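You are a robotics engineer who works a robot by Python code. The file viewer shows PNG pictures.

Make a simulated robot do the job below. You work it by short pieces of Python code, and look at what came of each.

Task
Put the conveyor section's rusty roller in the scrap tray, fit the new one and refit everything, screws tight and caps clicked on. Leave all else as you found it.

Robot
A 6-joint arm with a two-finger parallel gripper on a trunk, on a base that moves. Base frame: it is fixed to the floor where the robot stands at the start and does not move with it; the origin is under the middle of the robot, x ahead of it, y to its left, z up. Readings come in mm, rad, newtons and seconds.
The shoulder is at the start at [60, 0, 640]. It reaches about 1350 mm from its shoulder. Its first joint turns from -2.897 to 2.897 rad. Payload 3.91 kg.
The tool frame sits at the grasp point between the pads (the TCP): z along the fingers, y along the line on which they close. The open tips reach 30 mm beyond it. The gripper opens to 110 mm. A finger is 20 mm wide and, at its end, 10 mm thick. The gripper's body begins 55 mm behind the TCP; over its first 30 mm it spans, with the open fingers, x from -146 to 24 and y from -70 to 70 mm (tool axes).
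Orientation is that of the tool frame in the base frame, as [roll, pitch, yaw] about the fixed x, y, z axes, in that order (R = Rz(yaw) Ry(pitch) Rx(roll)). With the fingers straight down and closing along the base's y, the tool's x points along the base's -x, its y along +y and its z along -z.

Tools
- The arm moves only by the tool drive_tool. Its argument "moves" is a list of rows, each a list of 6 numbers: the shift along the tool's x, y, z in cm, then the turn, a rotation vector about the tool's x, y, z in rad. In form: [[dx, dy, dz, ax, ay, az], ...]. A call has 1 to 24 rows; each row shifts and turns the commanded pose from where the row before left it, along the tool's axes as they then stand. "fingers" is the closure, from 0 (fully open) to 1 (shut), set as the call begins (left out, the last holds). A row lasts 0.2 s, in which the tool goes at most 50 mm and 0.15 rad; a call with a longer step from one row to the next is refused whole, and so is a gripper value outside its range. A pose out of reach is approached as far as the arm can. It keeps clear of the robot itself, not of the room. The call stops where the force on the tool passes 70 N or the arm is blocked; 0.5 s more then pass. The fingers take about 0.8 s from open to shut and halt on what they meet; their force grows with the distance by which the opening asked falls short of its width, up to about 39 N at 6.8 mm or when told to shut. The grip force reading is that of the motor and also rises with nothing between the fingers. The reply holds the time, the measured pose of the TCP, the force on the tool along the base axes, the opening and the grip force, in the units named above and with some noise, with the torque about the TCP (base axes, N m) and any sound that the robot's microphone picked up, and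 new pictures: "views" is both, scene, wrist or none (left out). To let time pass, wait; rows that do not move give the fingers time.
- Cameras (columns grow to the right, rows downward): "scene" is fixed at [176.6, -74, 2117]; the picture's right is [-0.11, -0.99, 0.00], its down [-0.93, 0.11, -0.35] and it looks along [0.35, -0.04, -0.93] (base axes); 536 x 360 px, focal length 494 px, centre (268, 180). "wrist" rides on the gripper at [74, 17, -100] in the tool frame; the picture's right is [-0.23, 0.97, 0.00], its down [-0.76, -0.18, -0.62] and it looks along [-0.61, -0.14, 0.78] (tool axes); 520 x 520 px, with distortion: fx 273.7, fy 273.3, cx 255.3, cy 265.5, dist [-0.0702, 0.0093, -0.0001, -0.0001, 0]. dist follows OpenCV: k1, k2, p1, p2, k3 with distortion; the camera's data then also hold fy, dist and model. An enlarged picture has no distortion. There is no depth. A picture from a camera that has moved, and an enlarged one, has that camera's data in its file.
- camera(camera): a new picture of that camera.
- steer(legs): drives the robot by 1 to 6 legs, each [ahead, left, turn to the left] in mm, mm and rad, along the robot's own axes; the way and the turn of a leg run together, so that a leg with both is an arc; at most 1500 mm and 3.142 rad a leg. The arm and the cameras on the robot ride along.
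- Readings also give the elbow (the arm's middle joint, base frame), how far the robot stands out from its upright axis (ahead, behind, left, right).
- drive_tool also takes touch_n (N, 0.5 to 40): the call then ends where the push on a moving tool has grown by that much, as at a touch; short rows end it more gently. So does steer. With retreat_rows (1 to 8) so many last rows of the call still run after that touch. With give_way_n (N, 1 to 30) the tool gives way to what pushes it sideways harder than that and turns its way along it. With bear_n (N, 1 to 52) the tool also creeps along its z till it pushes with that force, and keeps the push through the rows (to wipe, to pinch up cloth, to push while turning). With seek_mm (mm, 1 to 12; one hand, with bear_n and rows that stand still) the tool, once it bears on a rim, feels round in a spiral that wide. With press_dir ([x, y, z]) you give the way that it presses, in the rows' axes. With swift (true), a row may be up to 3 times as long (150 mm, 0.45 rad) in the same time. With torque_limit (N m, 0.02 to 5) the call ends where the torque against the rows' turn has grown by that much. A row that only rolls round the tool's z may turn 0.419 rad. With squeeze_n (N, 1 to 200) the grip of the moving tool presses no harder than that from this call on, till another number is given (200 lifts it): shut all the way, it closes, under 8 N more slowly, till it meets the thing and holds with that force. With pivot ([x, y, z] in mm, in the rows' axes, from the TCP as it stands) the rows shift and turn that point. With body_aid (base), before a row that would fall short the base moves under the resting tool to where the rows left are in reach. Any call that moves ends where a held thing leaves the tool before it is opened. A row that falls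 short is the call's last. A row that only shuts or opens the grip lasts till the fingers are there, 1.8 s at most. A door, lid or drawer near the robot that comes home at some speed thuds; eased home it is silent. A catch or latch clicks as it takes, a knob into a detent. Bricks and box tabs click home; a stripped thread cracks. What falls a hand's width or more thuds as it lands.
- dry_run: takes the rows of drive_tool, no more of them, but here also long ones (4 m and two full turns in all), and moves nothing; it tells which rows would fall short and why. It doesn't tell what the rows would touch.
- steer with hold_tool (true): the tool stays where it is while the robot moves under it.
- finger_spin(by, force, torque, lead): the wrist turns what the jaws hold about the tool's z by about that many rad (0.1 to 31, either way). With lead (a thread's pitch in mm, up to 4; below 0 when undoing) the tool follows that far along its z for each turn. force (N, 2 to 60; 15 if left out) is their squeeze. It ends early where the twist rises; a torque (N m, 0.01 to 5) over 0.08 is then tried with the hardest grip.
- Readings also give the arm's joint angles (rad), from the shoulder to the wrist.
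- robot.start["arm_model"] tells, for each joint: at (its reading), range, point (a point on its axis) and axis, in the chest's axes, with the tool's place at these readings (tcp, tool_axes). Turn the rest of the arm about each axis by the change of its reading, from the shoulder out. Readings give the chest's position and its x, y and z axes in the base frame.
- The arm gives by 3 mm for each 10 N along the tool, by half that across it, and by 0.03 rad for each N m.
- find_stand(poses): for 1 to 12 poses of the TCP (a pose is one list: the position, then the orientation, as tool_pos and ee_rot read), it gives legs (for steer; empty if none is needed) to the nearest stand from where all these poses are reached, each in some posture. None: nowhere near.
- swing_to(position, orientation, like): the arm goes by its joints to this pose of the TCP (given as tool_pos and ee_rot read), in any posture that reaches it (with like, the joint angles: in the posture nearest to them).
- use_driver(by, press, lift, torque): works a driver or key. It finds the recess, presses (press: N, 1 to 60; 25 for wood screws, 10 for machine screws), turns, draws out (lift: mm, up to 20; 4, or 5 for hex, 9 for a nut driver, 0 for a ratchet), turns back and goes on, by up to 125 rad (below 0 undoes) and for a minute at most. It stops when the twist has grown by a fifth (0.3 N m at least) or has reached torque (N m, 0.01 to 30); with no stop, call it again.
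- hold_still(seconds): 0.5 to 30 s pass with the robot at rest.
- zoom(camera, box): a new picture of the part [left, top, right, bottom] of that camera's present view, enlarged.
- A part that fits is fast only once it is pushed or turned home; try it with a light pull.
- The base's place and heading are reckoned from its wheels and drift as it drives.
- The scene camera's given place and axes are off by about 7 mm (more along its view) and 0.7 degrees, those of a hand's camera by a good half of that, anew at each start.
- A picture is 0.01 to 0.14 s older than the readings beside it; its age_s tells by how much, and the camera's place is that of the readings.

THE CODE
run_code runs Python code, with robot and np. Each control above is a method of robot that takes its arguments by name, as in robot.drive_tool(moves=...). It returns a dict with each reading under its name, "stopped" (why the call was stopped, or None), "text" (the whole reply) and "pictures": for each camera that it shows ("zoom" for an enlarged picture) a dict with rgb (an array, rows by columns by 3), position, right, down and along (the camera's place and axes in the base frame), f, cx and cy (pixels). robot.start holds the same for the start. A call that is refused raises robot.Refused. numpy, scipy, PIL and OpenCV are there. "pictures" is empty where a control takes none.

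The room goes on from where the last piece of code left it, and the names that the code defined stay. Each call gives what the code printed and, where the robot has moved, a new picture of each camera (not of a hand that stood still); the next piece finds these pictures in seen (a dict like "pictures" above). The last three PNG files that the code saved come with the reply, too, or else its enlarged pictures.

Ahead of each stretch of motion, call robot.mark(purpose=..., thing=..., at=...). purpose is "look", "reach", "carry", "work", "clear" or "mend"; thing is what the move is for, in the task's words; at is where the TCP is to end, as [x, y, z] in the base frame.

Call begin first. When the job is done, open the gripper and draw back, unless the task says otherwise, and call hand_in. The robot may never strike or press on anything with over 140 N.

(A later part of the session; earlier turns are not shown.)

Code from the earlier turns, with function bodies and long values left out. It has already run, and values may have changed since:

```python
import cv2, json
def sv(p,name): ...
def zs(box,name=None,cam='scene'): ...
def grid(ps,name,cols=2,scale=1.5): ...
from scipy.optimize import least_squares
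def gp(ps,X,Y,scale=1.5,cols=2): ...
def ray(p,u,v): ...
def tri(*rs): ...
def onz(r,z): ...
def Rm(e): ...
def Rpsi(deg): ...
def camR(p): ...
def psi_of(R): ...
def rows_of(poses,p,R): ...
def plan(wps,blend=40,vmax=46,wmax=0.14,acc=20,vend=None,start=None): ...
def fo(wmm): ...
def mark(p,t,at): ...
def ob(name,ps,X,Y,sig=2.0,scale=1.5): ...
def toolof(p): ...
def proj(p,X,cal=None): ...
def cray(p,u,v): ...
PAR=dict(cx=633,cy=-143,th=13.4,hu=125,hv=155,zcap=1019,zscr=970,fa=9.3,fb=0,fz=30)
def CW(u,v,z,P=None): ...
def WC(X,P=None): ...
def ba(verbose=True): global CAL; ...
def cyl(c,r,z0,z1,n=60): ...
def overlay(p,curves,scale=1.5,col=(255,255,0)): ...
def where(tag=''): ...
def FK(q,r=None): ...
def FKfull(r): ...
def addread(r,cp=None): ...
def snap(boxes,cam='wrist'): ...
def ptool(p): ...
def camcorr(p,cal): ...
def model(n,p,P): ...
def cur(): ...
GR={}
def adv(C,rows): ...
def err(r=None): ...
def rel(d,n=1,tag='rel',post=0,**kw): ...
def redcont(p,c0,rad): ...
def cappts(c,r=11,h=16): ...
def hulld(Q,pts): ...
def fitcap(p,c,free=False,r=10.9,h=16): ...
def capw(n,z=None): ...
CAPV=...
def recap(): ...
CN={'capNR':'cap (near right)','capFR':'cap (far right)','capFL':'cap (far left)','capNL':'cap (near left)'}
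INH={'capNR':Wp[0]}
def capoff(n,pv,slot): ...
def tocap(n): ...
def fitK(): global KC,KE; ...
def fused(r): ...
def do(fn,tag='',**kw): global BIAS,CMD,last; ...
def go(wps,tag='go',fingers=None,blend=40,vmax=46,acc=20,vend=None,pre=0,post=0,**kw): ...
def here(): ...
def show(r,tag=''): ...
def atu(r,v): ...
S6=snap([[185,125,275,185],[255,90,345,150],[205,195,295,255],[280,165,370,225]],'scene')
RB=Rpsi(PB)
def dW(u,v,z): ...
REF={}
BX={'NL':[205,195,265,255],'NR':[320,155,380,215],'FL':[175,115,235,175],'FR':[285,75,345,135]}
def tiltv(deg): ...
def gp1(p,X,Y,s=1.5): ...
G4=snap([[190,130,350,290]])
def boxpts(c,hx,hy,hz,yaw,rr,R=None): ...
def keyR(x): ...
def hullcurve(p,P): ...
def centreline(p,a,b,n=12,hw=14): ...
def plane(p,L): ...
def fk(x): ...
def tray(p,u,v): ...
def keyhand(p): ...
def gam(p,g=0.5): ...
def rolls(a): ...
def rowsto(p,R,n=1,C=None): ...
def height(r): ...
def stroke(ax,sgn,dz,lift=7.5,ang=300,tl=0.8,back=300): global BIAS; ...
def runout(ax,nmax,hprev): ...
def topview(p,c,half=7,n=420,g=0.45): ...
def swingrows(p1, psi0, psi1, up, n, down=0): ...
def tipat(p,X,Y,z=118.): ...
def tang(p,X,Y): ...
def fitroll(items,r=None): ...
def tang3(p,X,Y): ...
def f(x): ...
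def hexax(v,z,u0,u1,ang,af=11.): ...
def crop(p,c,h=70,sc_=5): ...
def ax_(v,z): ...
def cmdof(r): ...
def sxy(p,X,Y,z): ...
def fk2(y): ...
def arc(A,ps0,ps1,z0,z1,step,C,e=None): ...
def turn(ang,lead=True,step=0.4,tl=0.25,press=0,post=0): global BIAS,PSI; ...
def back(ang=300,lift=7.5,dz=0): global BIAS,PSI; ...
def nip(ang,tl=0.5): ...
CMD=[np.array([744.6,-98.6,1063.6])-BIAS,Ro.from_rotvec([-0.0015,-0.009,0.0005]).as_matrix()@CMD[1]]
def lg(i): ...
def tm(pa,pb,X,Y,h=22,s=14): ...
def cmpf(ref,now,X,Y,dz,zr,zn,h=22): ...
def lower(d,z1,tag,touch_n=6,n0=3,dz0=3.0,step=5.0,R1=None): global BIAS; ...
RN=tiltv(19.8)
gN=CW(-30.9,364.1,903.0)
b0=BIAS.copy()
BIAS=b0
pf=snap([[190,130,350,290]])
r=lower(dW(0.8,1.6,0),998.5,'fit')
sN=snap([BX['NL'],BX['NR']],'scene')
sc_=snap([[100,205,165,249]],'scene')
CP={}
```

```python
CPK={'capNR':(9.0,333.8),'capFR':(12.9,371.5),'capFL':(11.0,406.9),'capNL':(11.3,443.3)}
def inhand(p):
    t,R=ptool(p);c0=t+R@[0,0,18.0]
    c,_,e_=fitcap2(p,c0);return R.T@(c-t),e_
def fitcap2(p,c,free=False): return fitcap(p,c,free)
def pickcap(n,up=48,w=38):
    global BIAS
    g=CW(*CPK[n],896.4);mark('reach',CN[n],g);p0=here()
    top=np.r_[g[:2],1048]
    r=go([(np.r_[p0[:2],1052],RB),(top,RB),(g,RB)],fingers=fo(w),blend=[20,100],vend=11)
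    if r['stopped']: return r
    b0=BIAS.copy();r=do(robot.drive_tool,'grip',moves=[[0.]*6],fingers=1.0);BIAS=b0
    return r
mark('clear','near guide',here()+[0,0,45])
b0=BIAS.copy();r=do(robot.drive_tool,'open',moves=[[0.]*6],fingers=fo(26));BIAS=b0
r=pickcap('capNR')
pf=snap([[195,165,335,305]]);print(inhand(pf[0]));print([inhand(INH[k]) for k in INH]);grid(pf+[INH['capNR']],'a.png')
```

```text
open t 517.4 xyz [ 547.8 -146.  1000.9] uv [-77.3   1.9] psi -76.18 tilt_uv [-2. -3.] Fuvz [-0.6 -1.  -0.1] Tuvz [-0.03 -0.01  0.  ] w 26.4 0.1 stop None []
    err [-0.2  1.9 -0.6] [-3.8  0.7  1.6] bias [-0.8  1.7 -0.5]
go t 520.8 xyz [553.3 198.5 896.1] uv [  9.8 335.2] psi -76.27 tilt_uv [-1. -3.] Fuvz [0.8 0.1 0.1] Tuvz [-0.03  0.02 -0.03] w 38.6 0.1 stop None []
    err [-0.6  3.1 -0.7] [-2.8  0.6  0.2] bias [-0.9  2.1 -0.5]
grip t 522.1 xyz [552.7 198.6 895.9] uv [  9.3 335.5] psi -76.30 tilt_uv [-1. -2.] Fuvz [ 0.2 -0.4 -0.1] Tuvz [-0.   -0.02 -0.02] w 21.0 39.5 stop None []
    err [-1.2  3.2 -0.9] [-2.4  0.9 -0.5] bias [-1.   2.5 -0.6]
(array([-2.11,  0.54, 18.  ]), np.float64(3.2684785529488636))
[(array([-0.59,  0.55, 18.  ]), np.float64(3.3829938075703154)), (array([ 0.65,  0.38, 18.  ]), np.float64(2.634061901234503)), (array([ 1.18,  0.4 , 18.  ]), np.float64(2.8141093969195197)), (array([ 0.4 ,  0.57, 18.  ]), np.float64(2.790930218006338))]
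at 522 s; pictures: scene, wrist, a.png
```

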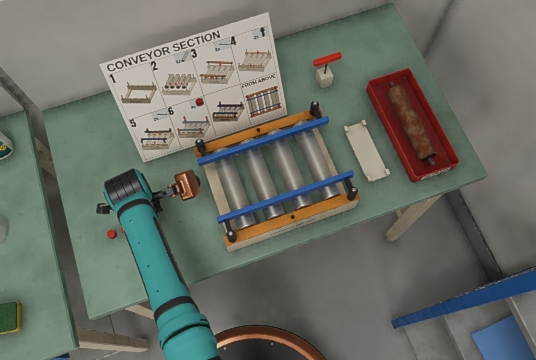

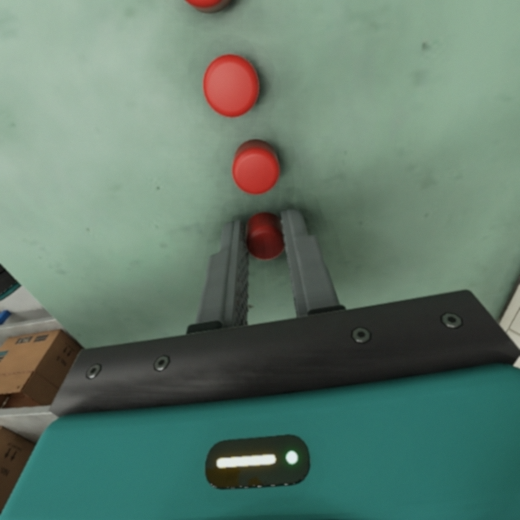

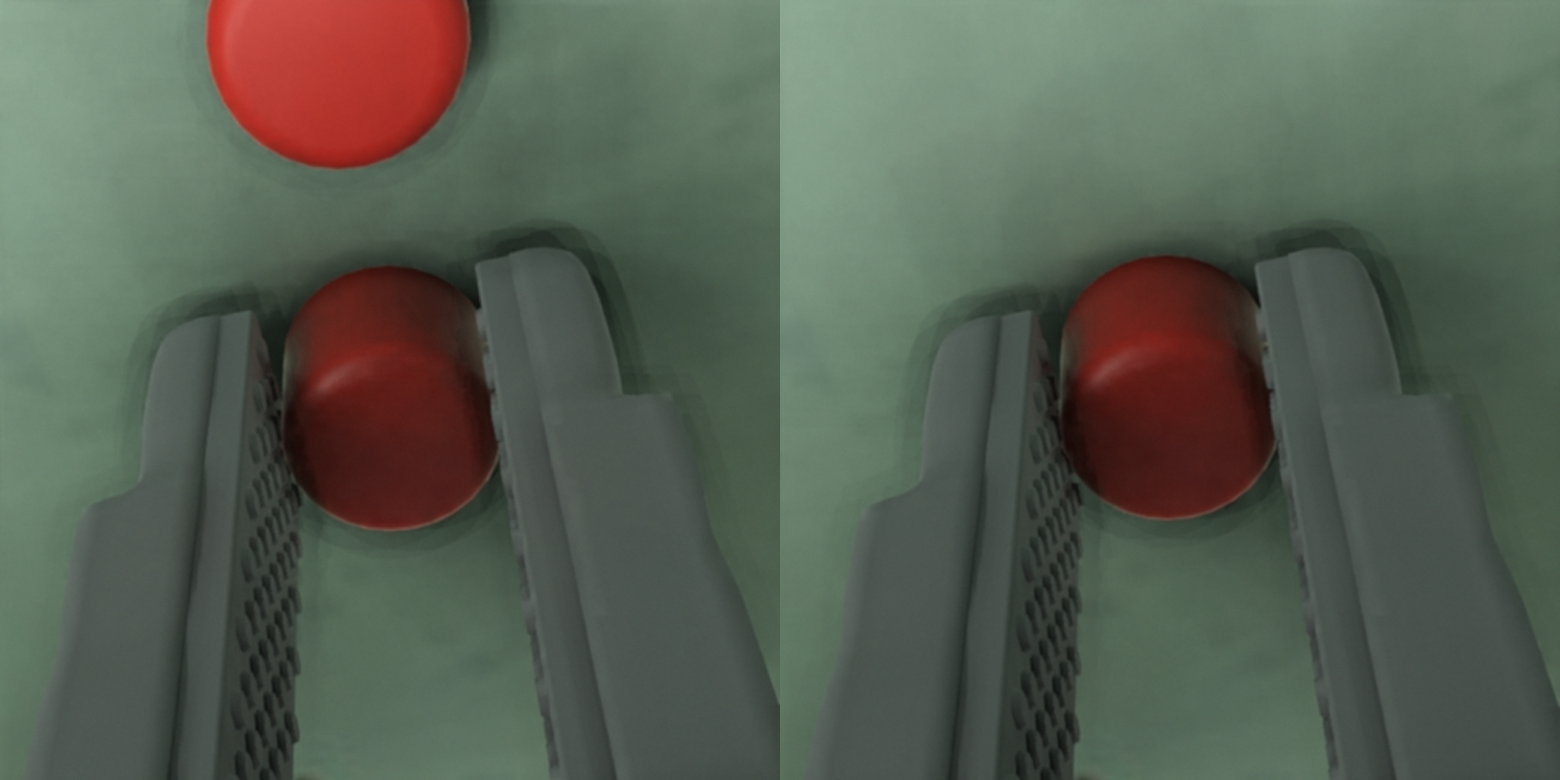

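```python
def capedge(p,c):
    # sub-pixel silhouette points on the front and back arcs only
    c0=proj(p,np.array(c)-[0,0,7]);s=np.linalg.norm(proj(p,np.array(c)+[11,0,-7])-c0)
    a=p['rgb'].astype(np.float32);f=cv2.GaussianBlur((a[...,0]-a[...,1])/(a[...,0]+a[...,1]+8),(0,0),0.7)
    from scipy.ndimage import map_coordinates as mc
    P=[]
    for an in np.r_[np.linspace(-135,-65,15),np.linspace(55,115,13)]:
        d=np.array([np.cos(np.radians(an)),np.sin(np.radians(an))]);rr=np.arange(0.6*s,1.7*s,0.25)
        v=mc(f,[c0[1]+rr*d[1],c0[0]+rr*d[0]],order=1);g=np.gradient(v);k=g.argmin();P.append(c0+rr[k]*d)
    return np.array(P)
def fitc(p,c,r=10.95,h=17,freez=False):
    P=capedge(p,c);c=np.array(c,float)
    f=lambda x:hulld(proj(p,cappts([x[0],x[1],x[2] if freez else c[2]],r,h)),P)
    so=least_squares(f,c if freez else c[:2],loss='cauchy',f_scale=0.7,diff_step=1e-5)
    return (so.x if freez else np.r_[so.x,c[2]]),np.median(np.abs(so.fun)),np.mean(so.fun)
p=pf[0];t,R=ptool(p)
for z in (877.5,878.5,879.5):
    c,e_,m_=fitc(p,np.r_[(t+R@[-1.5,0,0])[:2],z]);c2=fitcap(sc_[0],CW(9,334,z))[0]
    print(z,'wrist',WC(c).round(2),'scene',WC(c2).round(2),'inhand',(R.T@(c-t)).round(2),round(e_,2),round(m_,2))
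for k in INH:
    q=INH[k];t2,R2=ptool(q);g=fused(GR[k])[0] if isinstance(GR[k],dict) else None
    dz=g[2]-PAR['zcap']
    c,e_,m_=fitc(q,t2+R2@[0,0,dz]);print(k,round(dz,1),(R2.T@(c-t2)).round(2),'by pose',(RB.T@(capw(k)-g)).round(2),round(e_,2),round(m_,2),'tcp z at release',t2[2].round(1))
```

```text
877.5 wrist [  9.18 333.36 877.5 ] scene [  9.11 333.75 877.5 ] inhand [-2.09 -0.05 18.42] 0.24 -0.29
878.5 wrist [  9.24 333.87 878.5 ] scene [  8.76 333.6  878.5 ] inhand [-1.58  0.01 17.41] 0.75 -0.94
879.5 wrist [  9.29 334.35 879.5 ] scene [  8.42 333.46 879.5 ] inhand [-1.1   0.06 16.41] 0.56 -1.54
capNR 19.3 [-1.29 -0.17 19.34] by pose [-1.17  0.51 19.34] 0.26 -0.19 tcp z at release 896.9
capFR 17.6 [ 0.99  0.07 17.61] by pose [ 0.84  0.09 17.61] 0.44 -0.56 tcp z at release 896.3
capFL 18.3 [ 1.06  0.   18.3 ] by pose [ 1.48 -0.75 18.3 ] 0.58 0.04 tcp z at release 896.7
capNL 18.8 [ 0.04  0.04 18.81] by pose [-0.04 -0.65 18.81] 0.33 -0.19 tcp z at release 896.1
at 522 s; pictures: none, as the robot has not moved
```

```python
IH={}
def meas(n,p):
    t,R=ptool(p);c,e_,m_=fitc(p,np.r_[(t+R@[-1,0,0])[:2],877.7]);IH[n]=R.T@(c-t);print('in hand',IH[n].round(2),round(e_,2),round(m_,2))
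def carrycap(n,off=(0,0)):
    e=IH[n];home=capw(n)-RB@e;mark('carry',CN[n],home);p0=here()
    hv=np.r_[(home+dW(off[0],off[1],0))[:2],1058]
    r=go([(np.r_[p0[:2],1066],RB),(np.r_[hv[:2],1066],RB),(hv,RB)],blend=[90,30],vend=11,post=1)
    return snap([[215,165,305,255]])[0]
meas('capNR',pf[0])
pw=carrycap('capNR',(0,0.6));grid([pw,gam(pw)],'a.png')
```

```text
in hand [-1.97 -0.01 18.22] 0.42 -0.42
go t 526.6 xyz [ 537.9 -309.1 1058.2] uv [-125.6 -154.3] psi -76.29 tilt_uv [-1. -1.] Fuvz [ 0.2  0.4 -0.2] Tuvz [-0.02  0.   -0.02] w 21.0 39.0 stop None []
    err [-1.1  0.3 -0.3] [-1.5  1.1 -0.1] bias [-1.   1.4 -0.4]
at 527 s; pictures: scene, wrist, a.png
```

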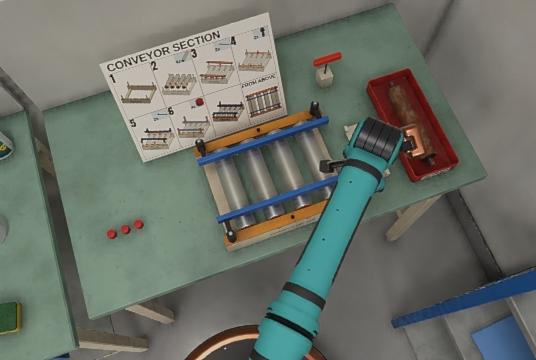

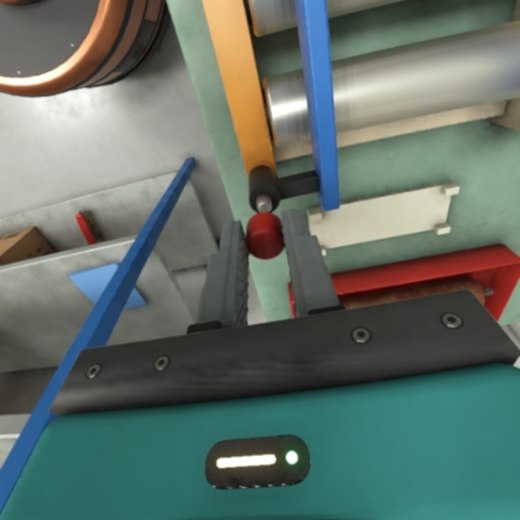

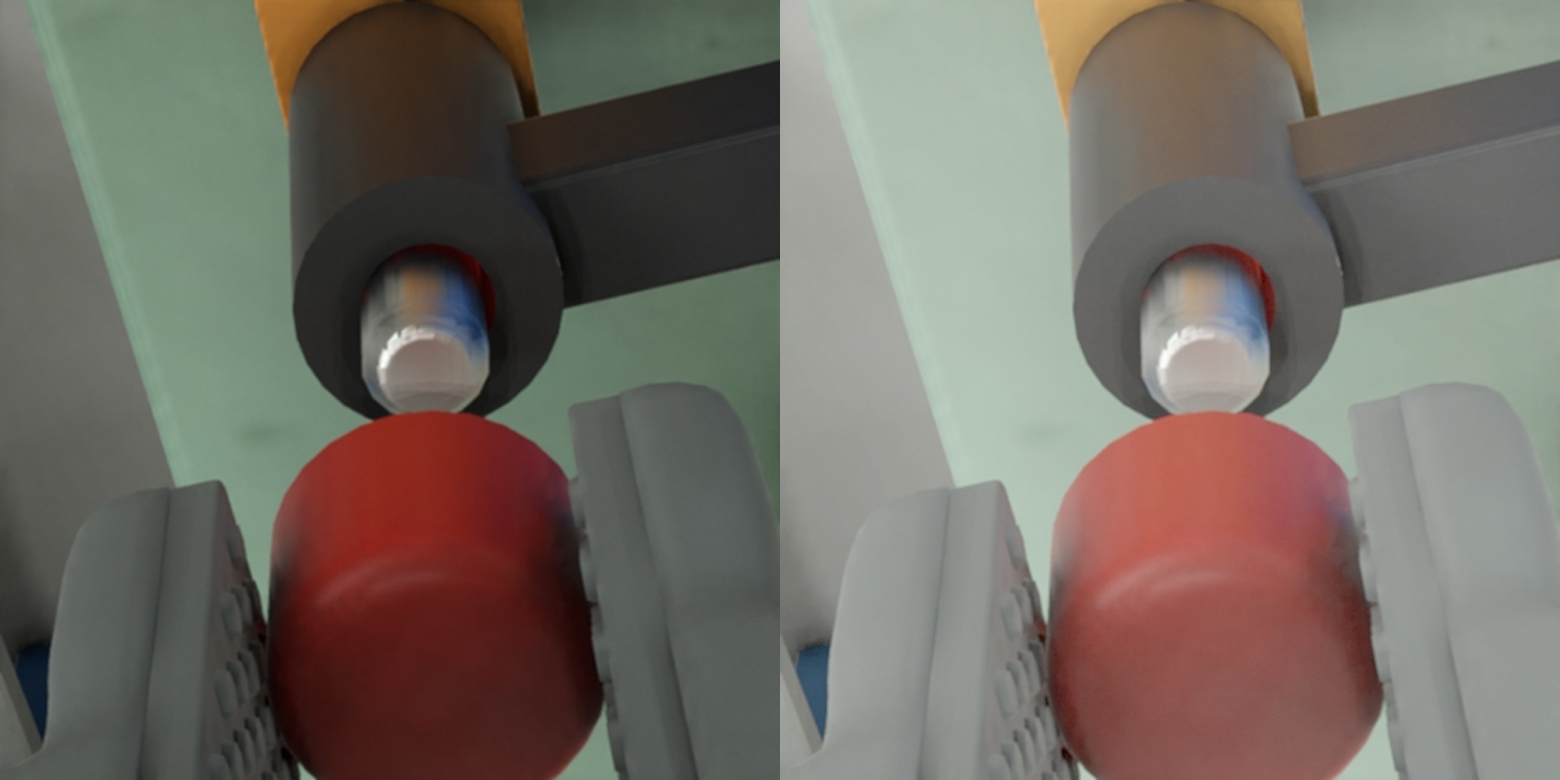

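```python
def postoff(n,p,X,Y,Xs=None,Ys=None):
    t,R=ptool(p);q=onz(cray(*gp1(p,X,Y)),PAR['zpst']);cb=t+R@(IH[n]+[0,0,17])
    print('post',WC(q).round(2),'model',WC(capw(n)).round(2),'cap mouth',WC(cb).round(2),'diff',(WC(q)-WC(cb)).round(2))
    if Xs: print('sleeve',WC(onz(cray(*gp1(p,Xs,Ys)),986)).round(2))
    d=q-cb;d[2]=0;return d
dd=postoff('capNR',pw,426,377,428,305)
```

```text
post [-124.99 -156.51  996.03] model [-124.98 -155.12 1004.44] cap mouth [-125.65 -156.26 1023.  ] diff [  0.65  -0.25 -26.97]
sleeve [-124.25 -155.3   986.  ]
at 527 s; pictures: none, as the robot has not moved
```

```python
def down(d,z1,tag,touch_n,zs=1036,step=2.5):
    global BIAS
    h0=here();b0=BIAS.copy();R1=CMD[1];xy=(h0+d)[:2]
    zz=list(np.linspace(h0[2],zs,int(np.ceil((h0[2]-zs)/4.8))+1)[1:]) if h0[2]>zs else []
    z=zz[-1] if zz else h0[2]
    zz+=list(np.linspace(z,z1,int(np.ceil((z-z1)/step))+1)[1:])
    poses=[(np.r_[(h0+d*min(1,(k+1)/2))[:2],z_]-BIAS,R1) for k,z_ in enumerate(zz)]
    r=do(robot.drive_tool,tag,moves=rows_of(poses,*CMD),touch_n=touch_n);BIAS=b0;return r
r=down(dW(0.65,0.7,0),1020,'set',6)
print([l for l in r['text'].split('\n')][-3:])
pw=snap([[195,165,335,305]]);grid(pw,'a.png')
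```

```text
set t 529.8 xyz [ 538.8 -307.  1023.9] uv [-124.2 -152.4] psi -76.28 tilt_uv [-2. -2.] Fuvz [-0.3 -0.   2.9] Tuvz [-0.04  0.03  0.01] w 21.0 39.5 stop stopped in row 12: the force on the tool changed by as much as was asked []
    err [-0.7  1.5 -0.4] [-2.1  1.   0. ] bias [-1.   1.4 -0.4]
['chest position: [62.1, -0.6, 640.0]', 'chest axes: [[1.0, 0.0, -0.0024], [0.0, 1.0, 0.001], [0.0024, -0.001, 1.0]]', "stopped in row 12: the force on the tool changed by as much as was asked; the commanded pose now lies on the row's line, as far along as the tool got"]
at 530 s; pictures: scene, wrist, a.png
```

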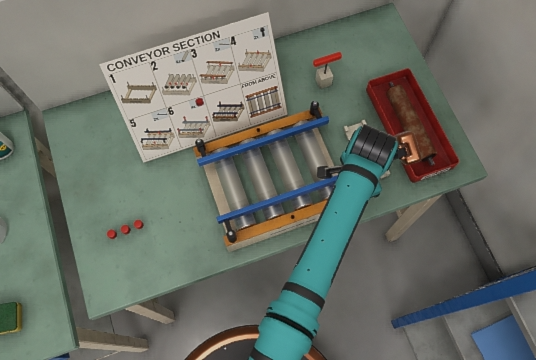

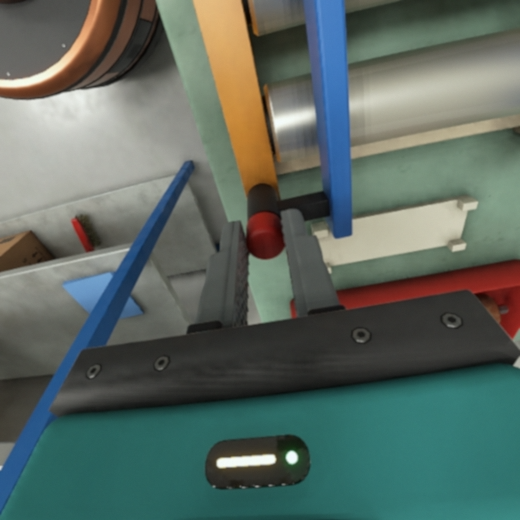

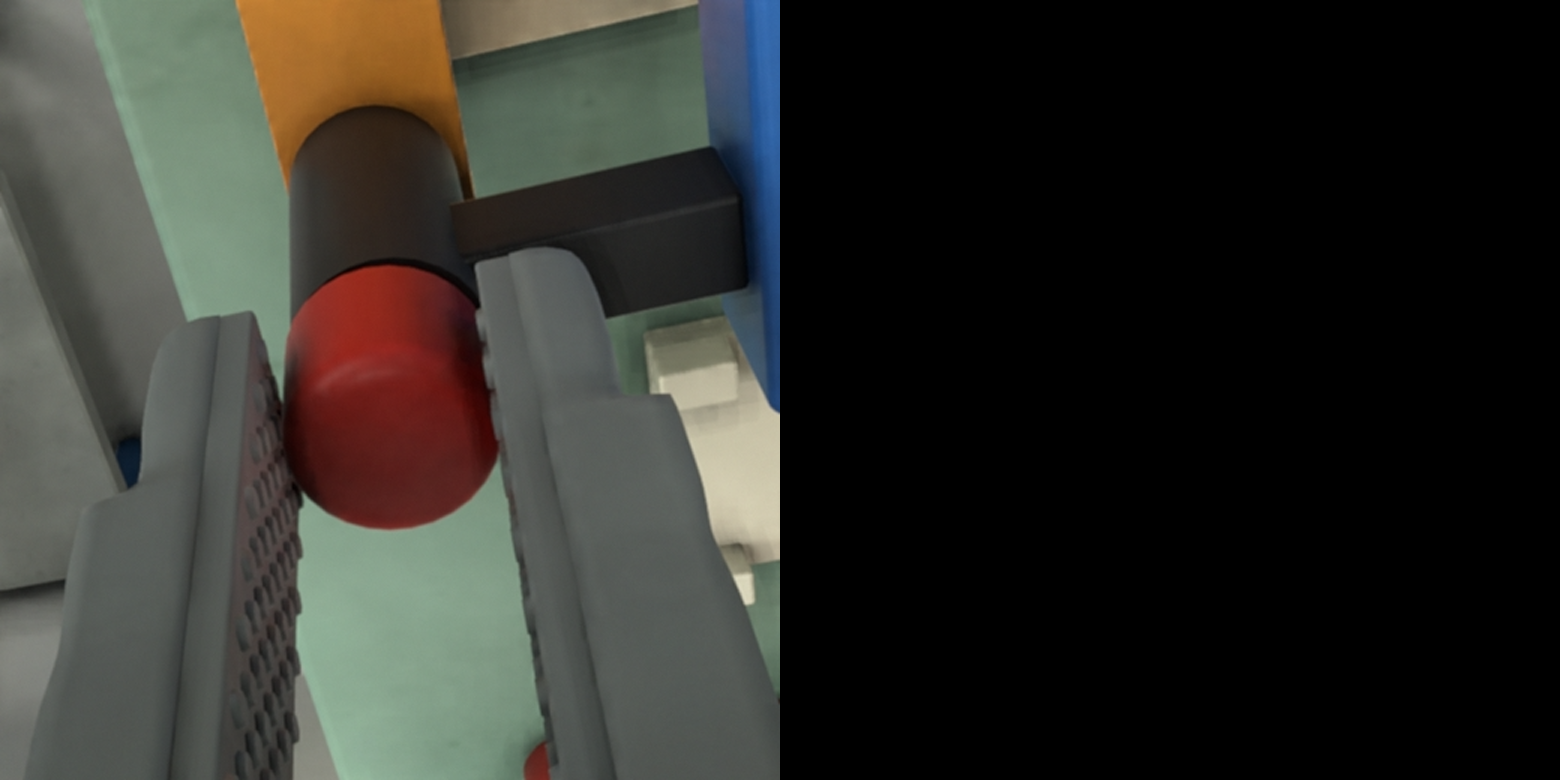

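```python
mark('work',CN['capNR'],here()-[0,0,1.7])
b0=BIAS.copy();r=rel([0,0,-11],5,'press',touch_n=27);BIAS=b0
print(r['text'].split('\n')[-3:],[k for k in r if 'sound' in k or 'heard' in k])
pw=snap([[195,165,335,305]]);grid(pw,'a.png')
```

```text
press t 531.0 xyz [ 538.2 -306.8 1022.4] uv [-124.8 -152.1] psi -76.31 tilt_uv [ 0. -7.] Fuvz [ 0.  -5.8 22.4] Tuvz [-0.13  0.09 -0.02] w 21.0 39.0 stop None ['heard: snap']
    err [-1.3  1.7  9.1] [-6.5 -1.8 -0.6] bias [-1.   1.4 -0.4]
['chest position: [61.5, -0.3, 639.0]', 'chest axes: [[1.0, -0.0002, -0.0015], [0.0002, 1.0, 0.0009], [0.0015, -0.0009, 1.0]]', 'heard: snap'] ['heard']
at 531 s; pictures: scene, wrist, a.png
```

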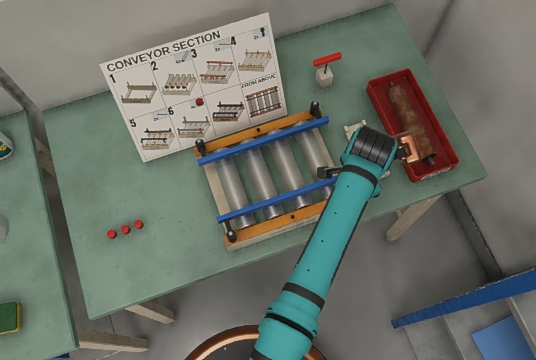

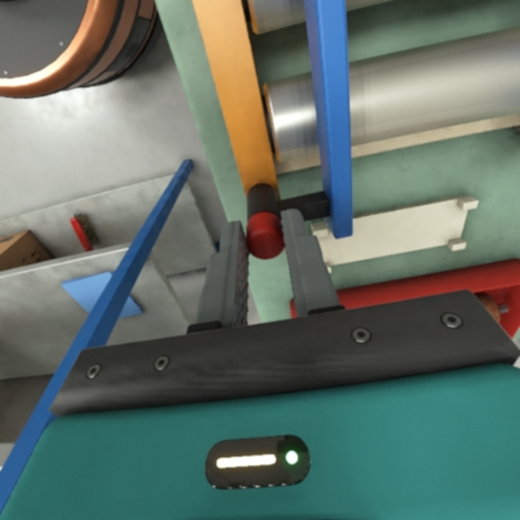

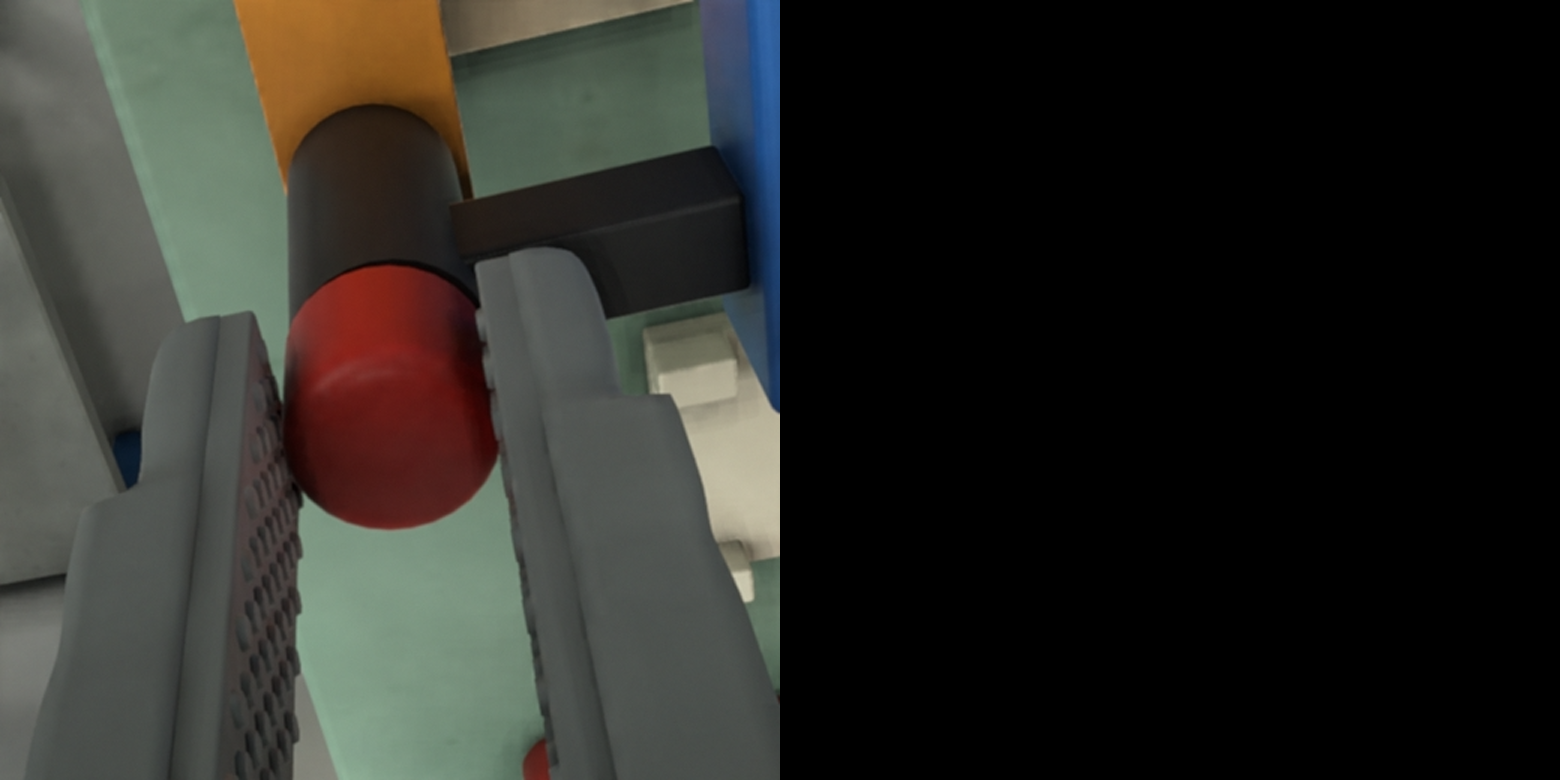

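```python
def easeoff(zh,pull=2.2):
    global BIAS
    b0=BIAS.copy();r=rel([0,0,zh+pull-here()[2]],2,'check',post=2);BIAS=b0
    print({k:r[k] for k in r if 'mean' in k or 'heard' in k});return r
r=easeoff(1022.7)
```

```text
check t 531.9 xyz [ 538.3 -306.8 1022.9] uv [-124.6 -152.1] psi -76.31 tilt_uv [-1. -5.] Fuvz [ 0.1 -4.7 -2.2] Tuvz [-0.14 -0.08 -0.05] w 21.0 39.2 stop None []
    err [-1.2  1.8 -2.4] [-5.2  0.2 -0.5] bias [-1.   1.4 -0.4]
{'mean force': [1.18, -4.53, -2.17]}
at 532 s; pictures: scene, wrist
```

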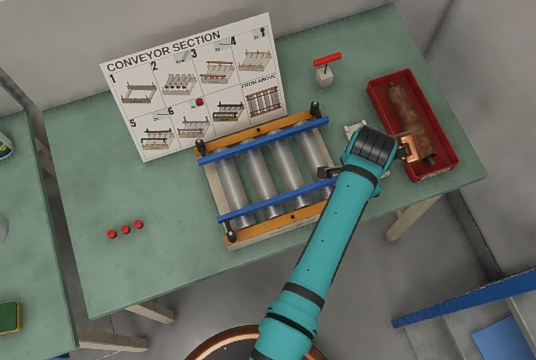

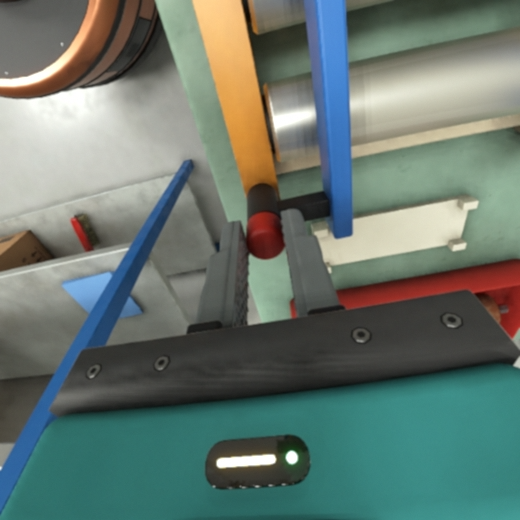

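```python
def release(n):
    global BIAS
    mark('clear',CN[n],here()+[0,0,30]);b0=BIAS.copy();r=do(robot.drive_tool,'open',moves=[[0.]*6],fingers=fo(38));BIAS=b0;return r
def fetch(n,off=(0,0)):
    r=pickcap(n)
    pf=snap([[195,165,335,305]])[0]
    if r['stopped'] or not 20<r['gripper_width']<22.5: grid([pf],'a.png');return None
    meas(n,pf)
    pw=carrycap(n,off);grid([pw,pf],'a.png');return pw
release('capNR')
pw=fetch('capFR',(0,0.6))
```

```text
open t 533.4 xyz [ 538.7 -306.7 1022.6] uv [-124.2 -152.1] psi -76.32 tilt_uv [-2. -3.] Fuvz [-0.3 -0.5  0.3] Tuvz [ 0.01  0.01 -0.03] w 38.1 0.1 stop None []
    err [-0.8  1.9 -2.8] [-3.8  1.6 -0.7] bias [-0.9  1.6 -1.2]
go t 538.2 xyz [548.2 234.3 896. ] uv [ 13.4 371.2] psi -76.33 tilt_uv [-3. -5.] Fuvz [-0.4  0.1 -0.1] Tuvz [ 0.01 -0.03  0.01] w 38.1 0.0 stop None []
    err [-0.4  1.3 -0.8] [-5.8  1.5 -1. ] bias [-0.8  1.4 -0.6]
grip t 538.8 xyz [547.2 233.7 896.3] uv [ 12.2 370.8] psi -76.28 tilt_uv [-1.  2.] Fuvz [ 0.2 -0.2  0.3] Tuvz [ 0.02  0.03 -0.02] w 20.9 39.1 stop None []
    err [-1.5  0.6 -0.5] [ 1.6  1.8 -0.1] bias [-1.   1.1 -0.5]
in hand [ 0.21 -0.09 18.62] 0.18 0.13
go t 543.6 xyz [ 782.4 -250.2 1058.5] uv [ 125.8 -155.1] psi -76.28 tilt_uv [-1.  4.] Fuvz [-0.4 -0.   0.4] Tuvz [-0.04  0.06 -0.01] w 20.9 39.3 stop None []
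    err [ 0.1  1.2 -0.1] [4.  1.8 0. ] bias [-0.5  1.3 -0.4]
at 544 s; pictures: scene, wrist, a.png
```

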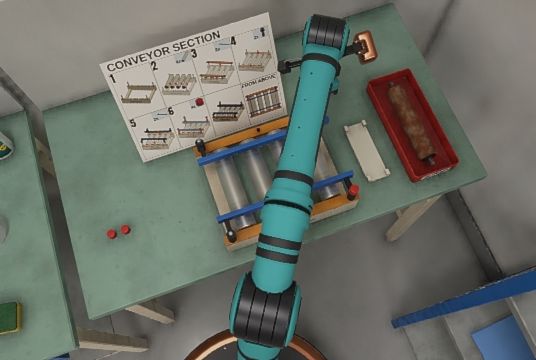

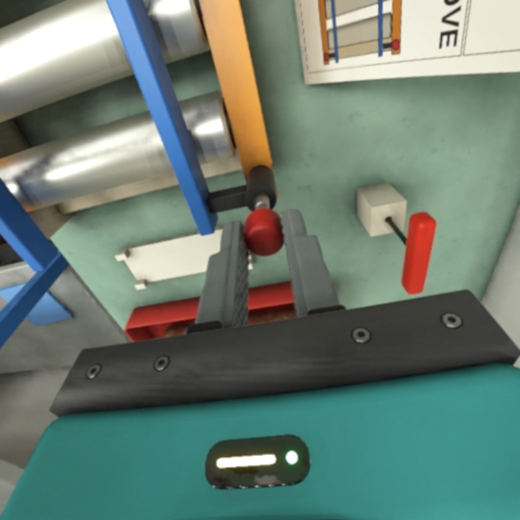

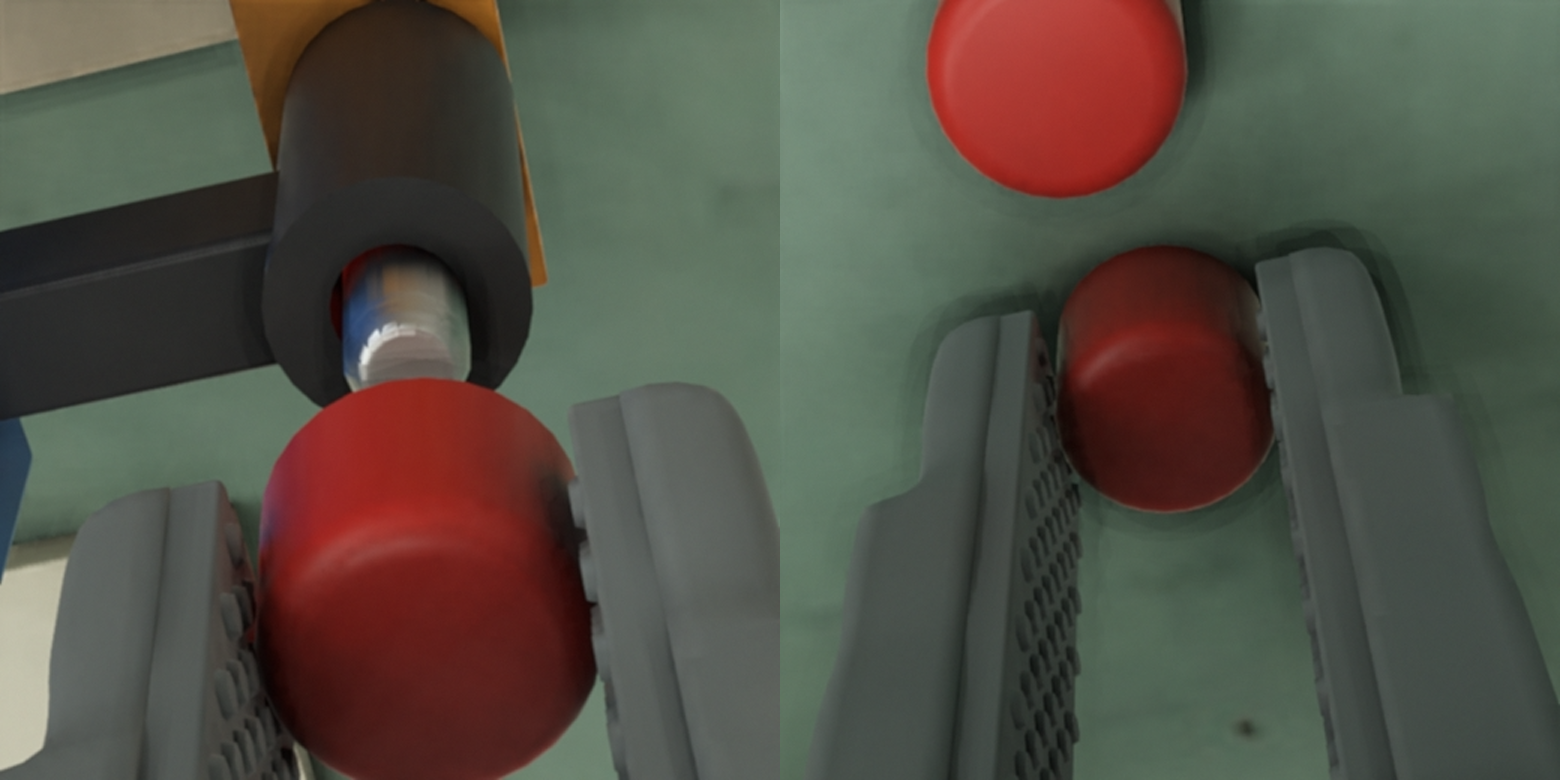

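```python
dd=postoff('capFR',pw,407,376,398,305)
def seatcap(n,d):
    global BIAS
    zh=PAR['zcap']+IH[n][2]
    r=down(d,zh-3,'set',6)
    z=cur()[0][2];print('contact above home',round(z-zh,1))
    if z-zh>4: return r
    mark('work',CN[n],np.r_[here()[:2],zh])
    b0=BIAS.copy();r=rel([0,0,zh-9.7-here()[2]],5,'press',touch_n=30);BIAS=b0
    print(r.get('heard'),'above home',round(cur()[0][2]-zh,1))
    if r.get('heard'): r=easeoff(zh,3.0)
    return r
d=dd+dW(0,0.9,0);print(WC(CW(0,0,0)+d))
if np.linalg.norm(d)<2.5: r=seatcap('capFR',d)
pf=snap([[195,165,335,305]]);grid(pf,'a.png')
```

```text
post [ 125.04 -156.69  996.03] model [ 124.98 -155.12 1004.44] cap mouth [ 125.73 -154.71 1022.86] diff [ -0.69  -1.98 -26.83]
sleeve [ 124.85 -155.3   986.  ]
[-0.69 -1.08  0.  ]
set t 546.8 xyz [ 781.4 -251.2 1023.1] uv [ 124.7 -155.8] psi -76.26 tilt_uv [0. 4.] Fuvz [ 0.4 -0.8  2.5] Tuvz [ 0.03 -0.02 -0.01] w 20.9 39.2 stop stopped in row 12: the force on the tool changed by as much as was asked []
    err [-0.5  1.5 -0.4] [3.5 0.6 0.3] bias [-0.5  1.3 -0.4]
contact above home 0.0
press t 548.1 xyz [ 781.8 -250.9 1022.3] uv [ 125.1 -155.6] psi -76.32 tilt_uv [ 4. -2.] Fuvz [ 2.5 -1.9 20.2] Tuvz [ 0.01  0.02 -0.02] w 20.9 38.7 stop None ['heard: snap']
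    err [-0.1  1.8  8.6] [-1.3 -4.4 -0.7] bias [-0.5  1.3 -0.4]
snap above home -0.7
check t 549.0 xyz [ 782.6 -250.8 1021.9] uv [ 125.9 -155.7] psi -76.31 tilt_uv [1. 1.] Fuvz [-2.2  0.9 -6.4] Tuvz [ 0.01 -0.07  0.03] w 20.9 38.7 stop None []
    err [ 0.7  1.9 -4.6] [ 1.6 -0.7 -0.5] bias [-0.5  1.3 -0.4]
{'mean force': [-2.33, 0.34, -6.41]}
at 549 s; pictures: scene, wrist, a.png
```

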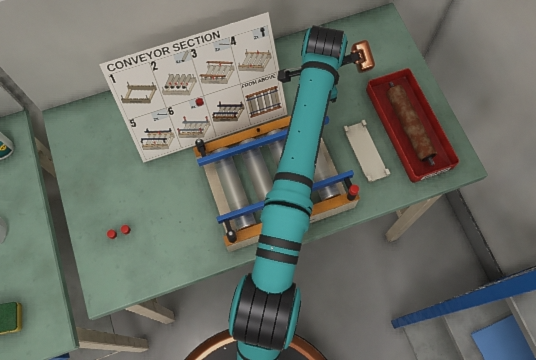

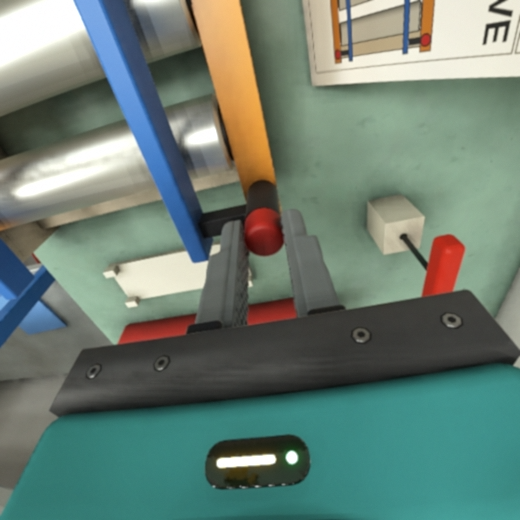

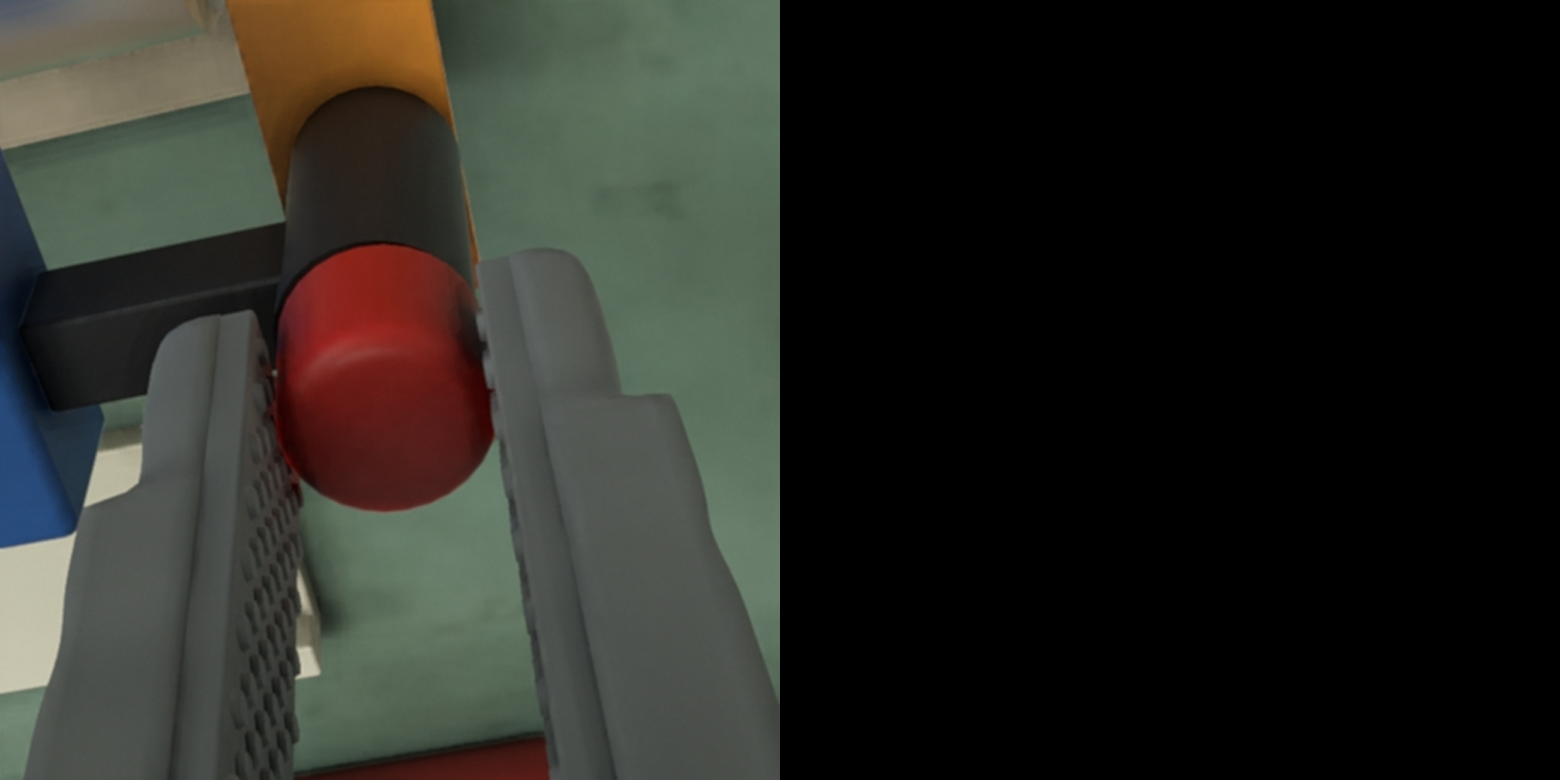

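```python
release('capFR');BIAS=np.array([-0.8,1.6,-0.4])
pw=fetch('capFL',(-0.3,0.3))
```

```text
open t 550.5 xyz [ 782.6 -250.5 1021.5] uv [ 126.1 -155.4] psi -76.30 tilt_uv [1. 2.] Fuvz [-0.5 -0.1 -0.8] Tuvz [-0.03 -0.01  0.  ] w 38.2 0.1 stop None []
    err [ 0.7  2.2 -5. ] [ 1.7 -0.6 -0.4] bias [-0.1  1.6 -2. ]
go t 555.5 xyz [539.1 267.5 895.4] uv [ 12.3 405.6] psi -76.27 tilt_uv [1. 1.] Fuvz [-0.  -0.1  0.3] Tuvz [0. 0. 0.] w 38.2 0.1 stop None []
    err [ 0.8  0.7 -1.4] [ 1.  -0.7  0.1] bias [-0.2  1.3 -0.8]
grip t 556.0 xyz [538.7 267.3 894.8] uv [ 12.  405.5] psi -76.27 tilt_uv [-1.  0.] Fuvz [0.1 0.  0.1] Tuvz [ 0.01  0.01 -0.03] w 21.0 38.9 stop None []
    err [ 0.5  0.5 -2. ] [0.2 0.9 0.1] bias [ 0.   1.  -1.2]
in hand [ 1.39 -0.05 17.13] 0.45 -0.47
go t 558.8 xyz [ 708.1   49.2 1059. ] uv [124.7 153.5] psi -76.24 tilt_uv [-2.  1.] Fuvz [ 0.7 -0.6  0. ] Tuvz [ 0.03  0.02 -0.01] w 21.0 38.9 stop None []
    err [-0.1  0.7  0.2] [0.1 2.5 0.6] bias [-0.2  1.1 -0.4]
at 559 s; pictures: scene, wrist, a.png
```

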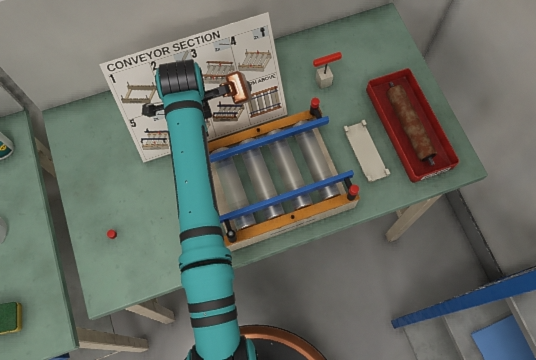

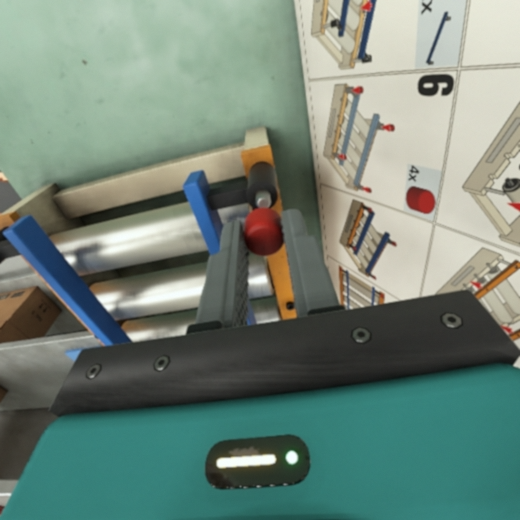

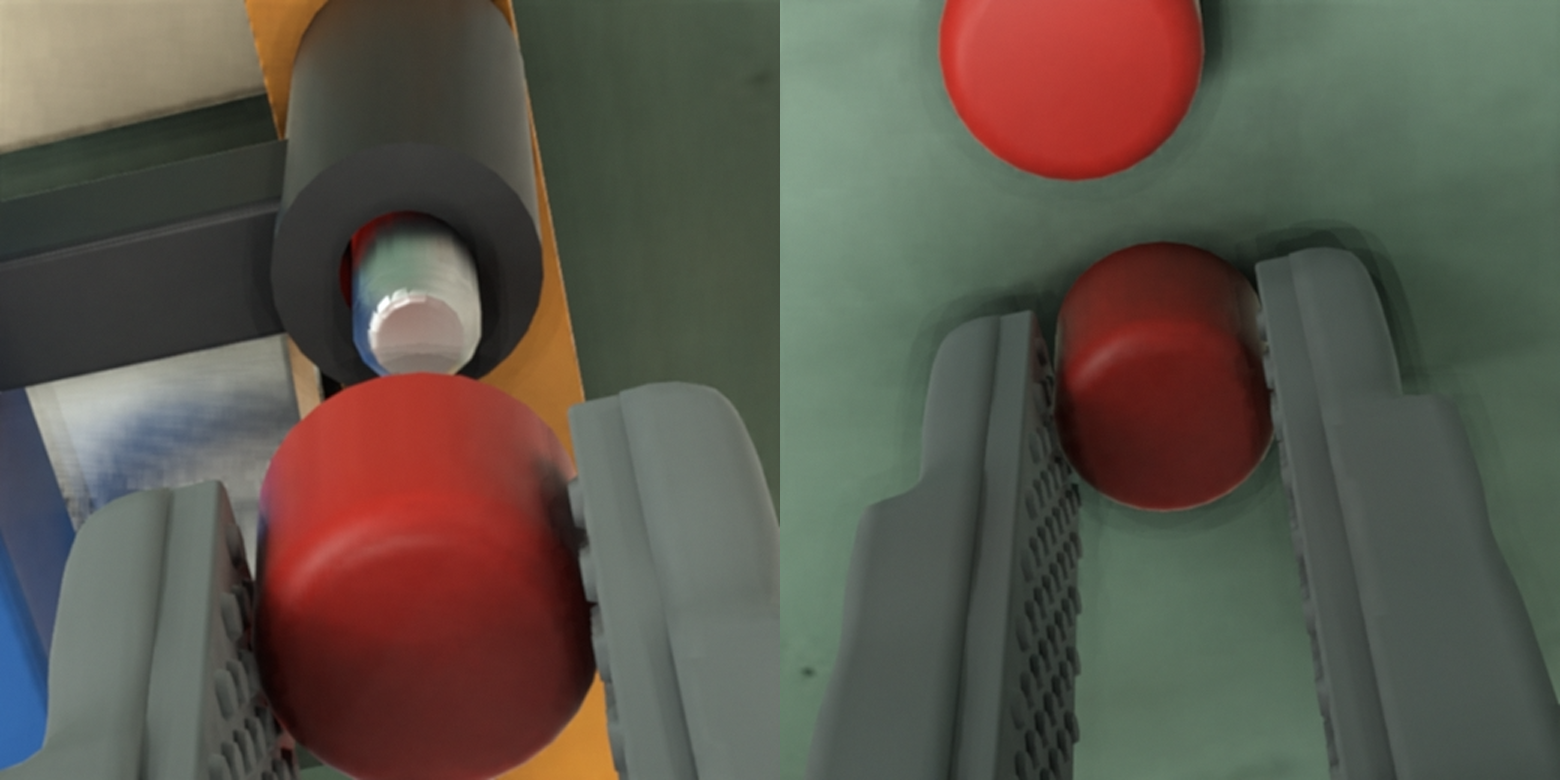

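```python
dd=postoff('capFL',pw,418,344,407,272)
d=dd+dW(0,1.0,0);print(WC(CW(0,0,0)+d))
if np.linalg.norm(d)<2.5: r=seatcap('capFL',d)
pf=snap([[195,165,335,305]]);grid(pf,'a.png')
```

```text
post [125.19 153.84 996.03] model [ 124.98  155.12 1004.44] cap mouth [ 124.61  154.9  1024.85] diff [  0.58  -1.06 -28.82]
sleeve [124.9  155.38 986.  ]
[ 0.58 -0.06  0.  ]
set t 561.9 xyz [ 708.7   49.7 1023.3] uv [125.4 153.8] psi -76.30 tilt_uv [-1.  1.] Fuvz [ 0.3 -0.3  0.8] Tuvz [-0.02 -0.03  0.  ] w 21.0 38.7 stop stopped in row 12: the force on the tool changed by as much as was asked []
    err [-0.1  1.2 -0.4] [ 0.4  1.  -0.3] bias [-0.2  1.1 -0.4]
contact above home 1.7
press t 563.1 xyz [ 708.1   49.5 1021.3] uv [124.8 153.8] psi -76.26 tilt_uv [3. 1.] Fuvz [ 4.   0.3 24.4] Tuvz [ 0.01 -0.04  0.01] w 21.0 38.9 stop None ['heard: snap']
    err [-0.6  1.   9.1] [ 1.3 -2.8  0.2] bias [-0.2  1.1 -0.4]
snap above home -0.2
check t 564.0 xyz [ 708.3   49.6 1021.1] uv [125.1 153.7] psi -76.26 tilt_uv [-1.  1.] Fuvz [-0.6  2.4 -2.8] Tuvz [ 0.05 -0.07  0.03] w 21.0 39.0 stop None []
    err [-0.4  1.  -3.9] [1.  1.3 0.3] bias [-0.3  1.1 -1.6]
{'mean force': [-1.12, 2.15, -2.82]}
at 564 s; pictures: scene, wrist, a.png
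```

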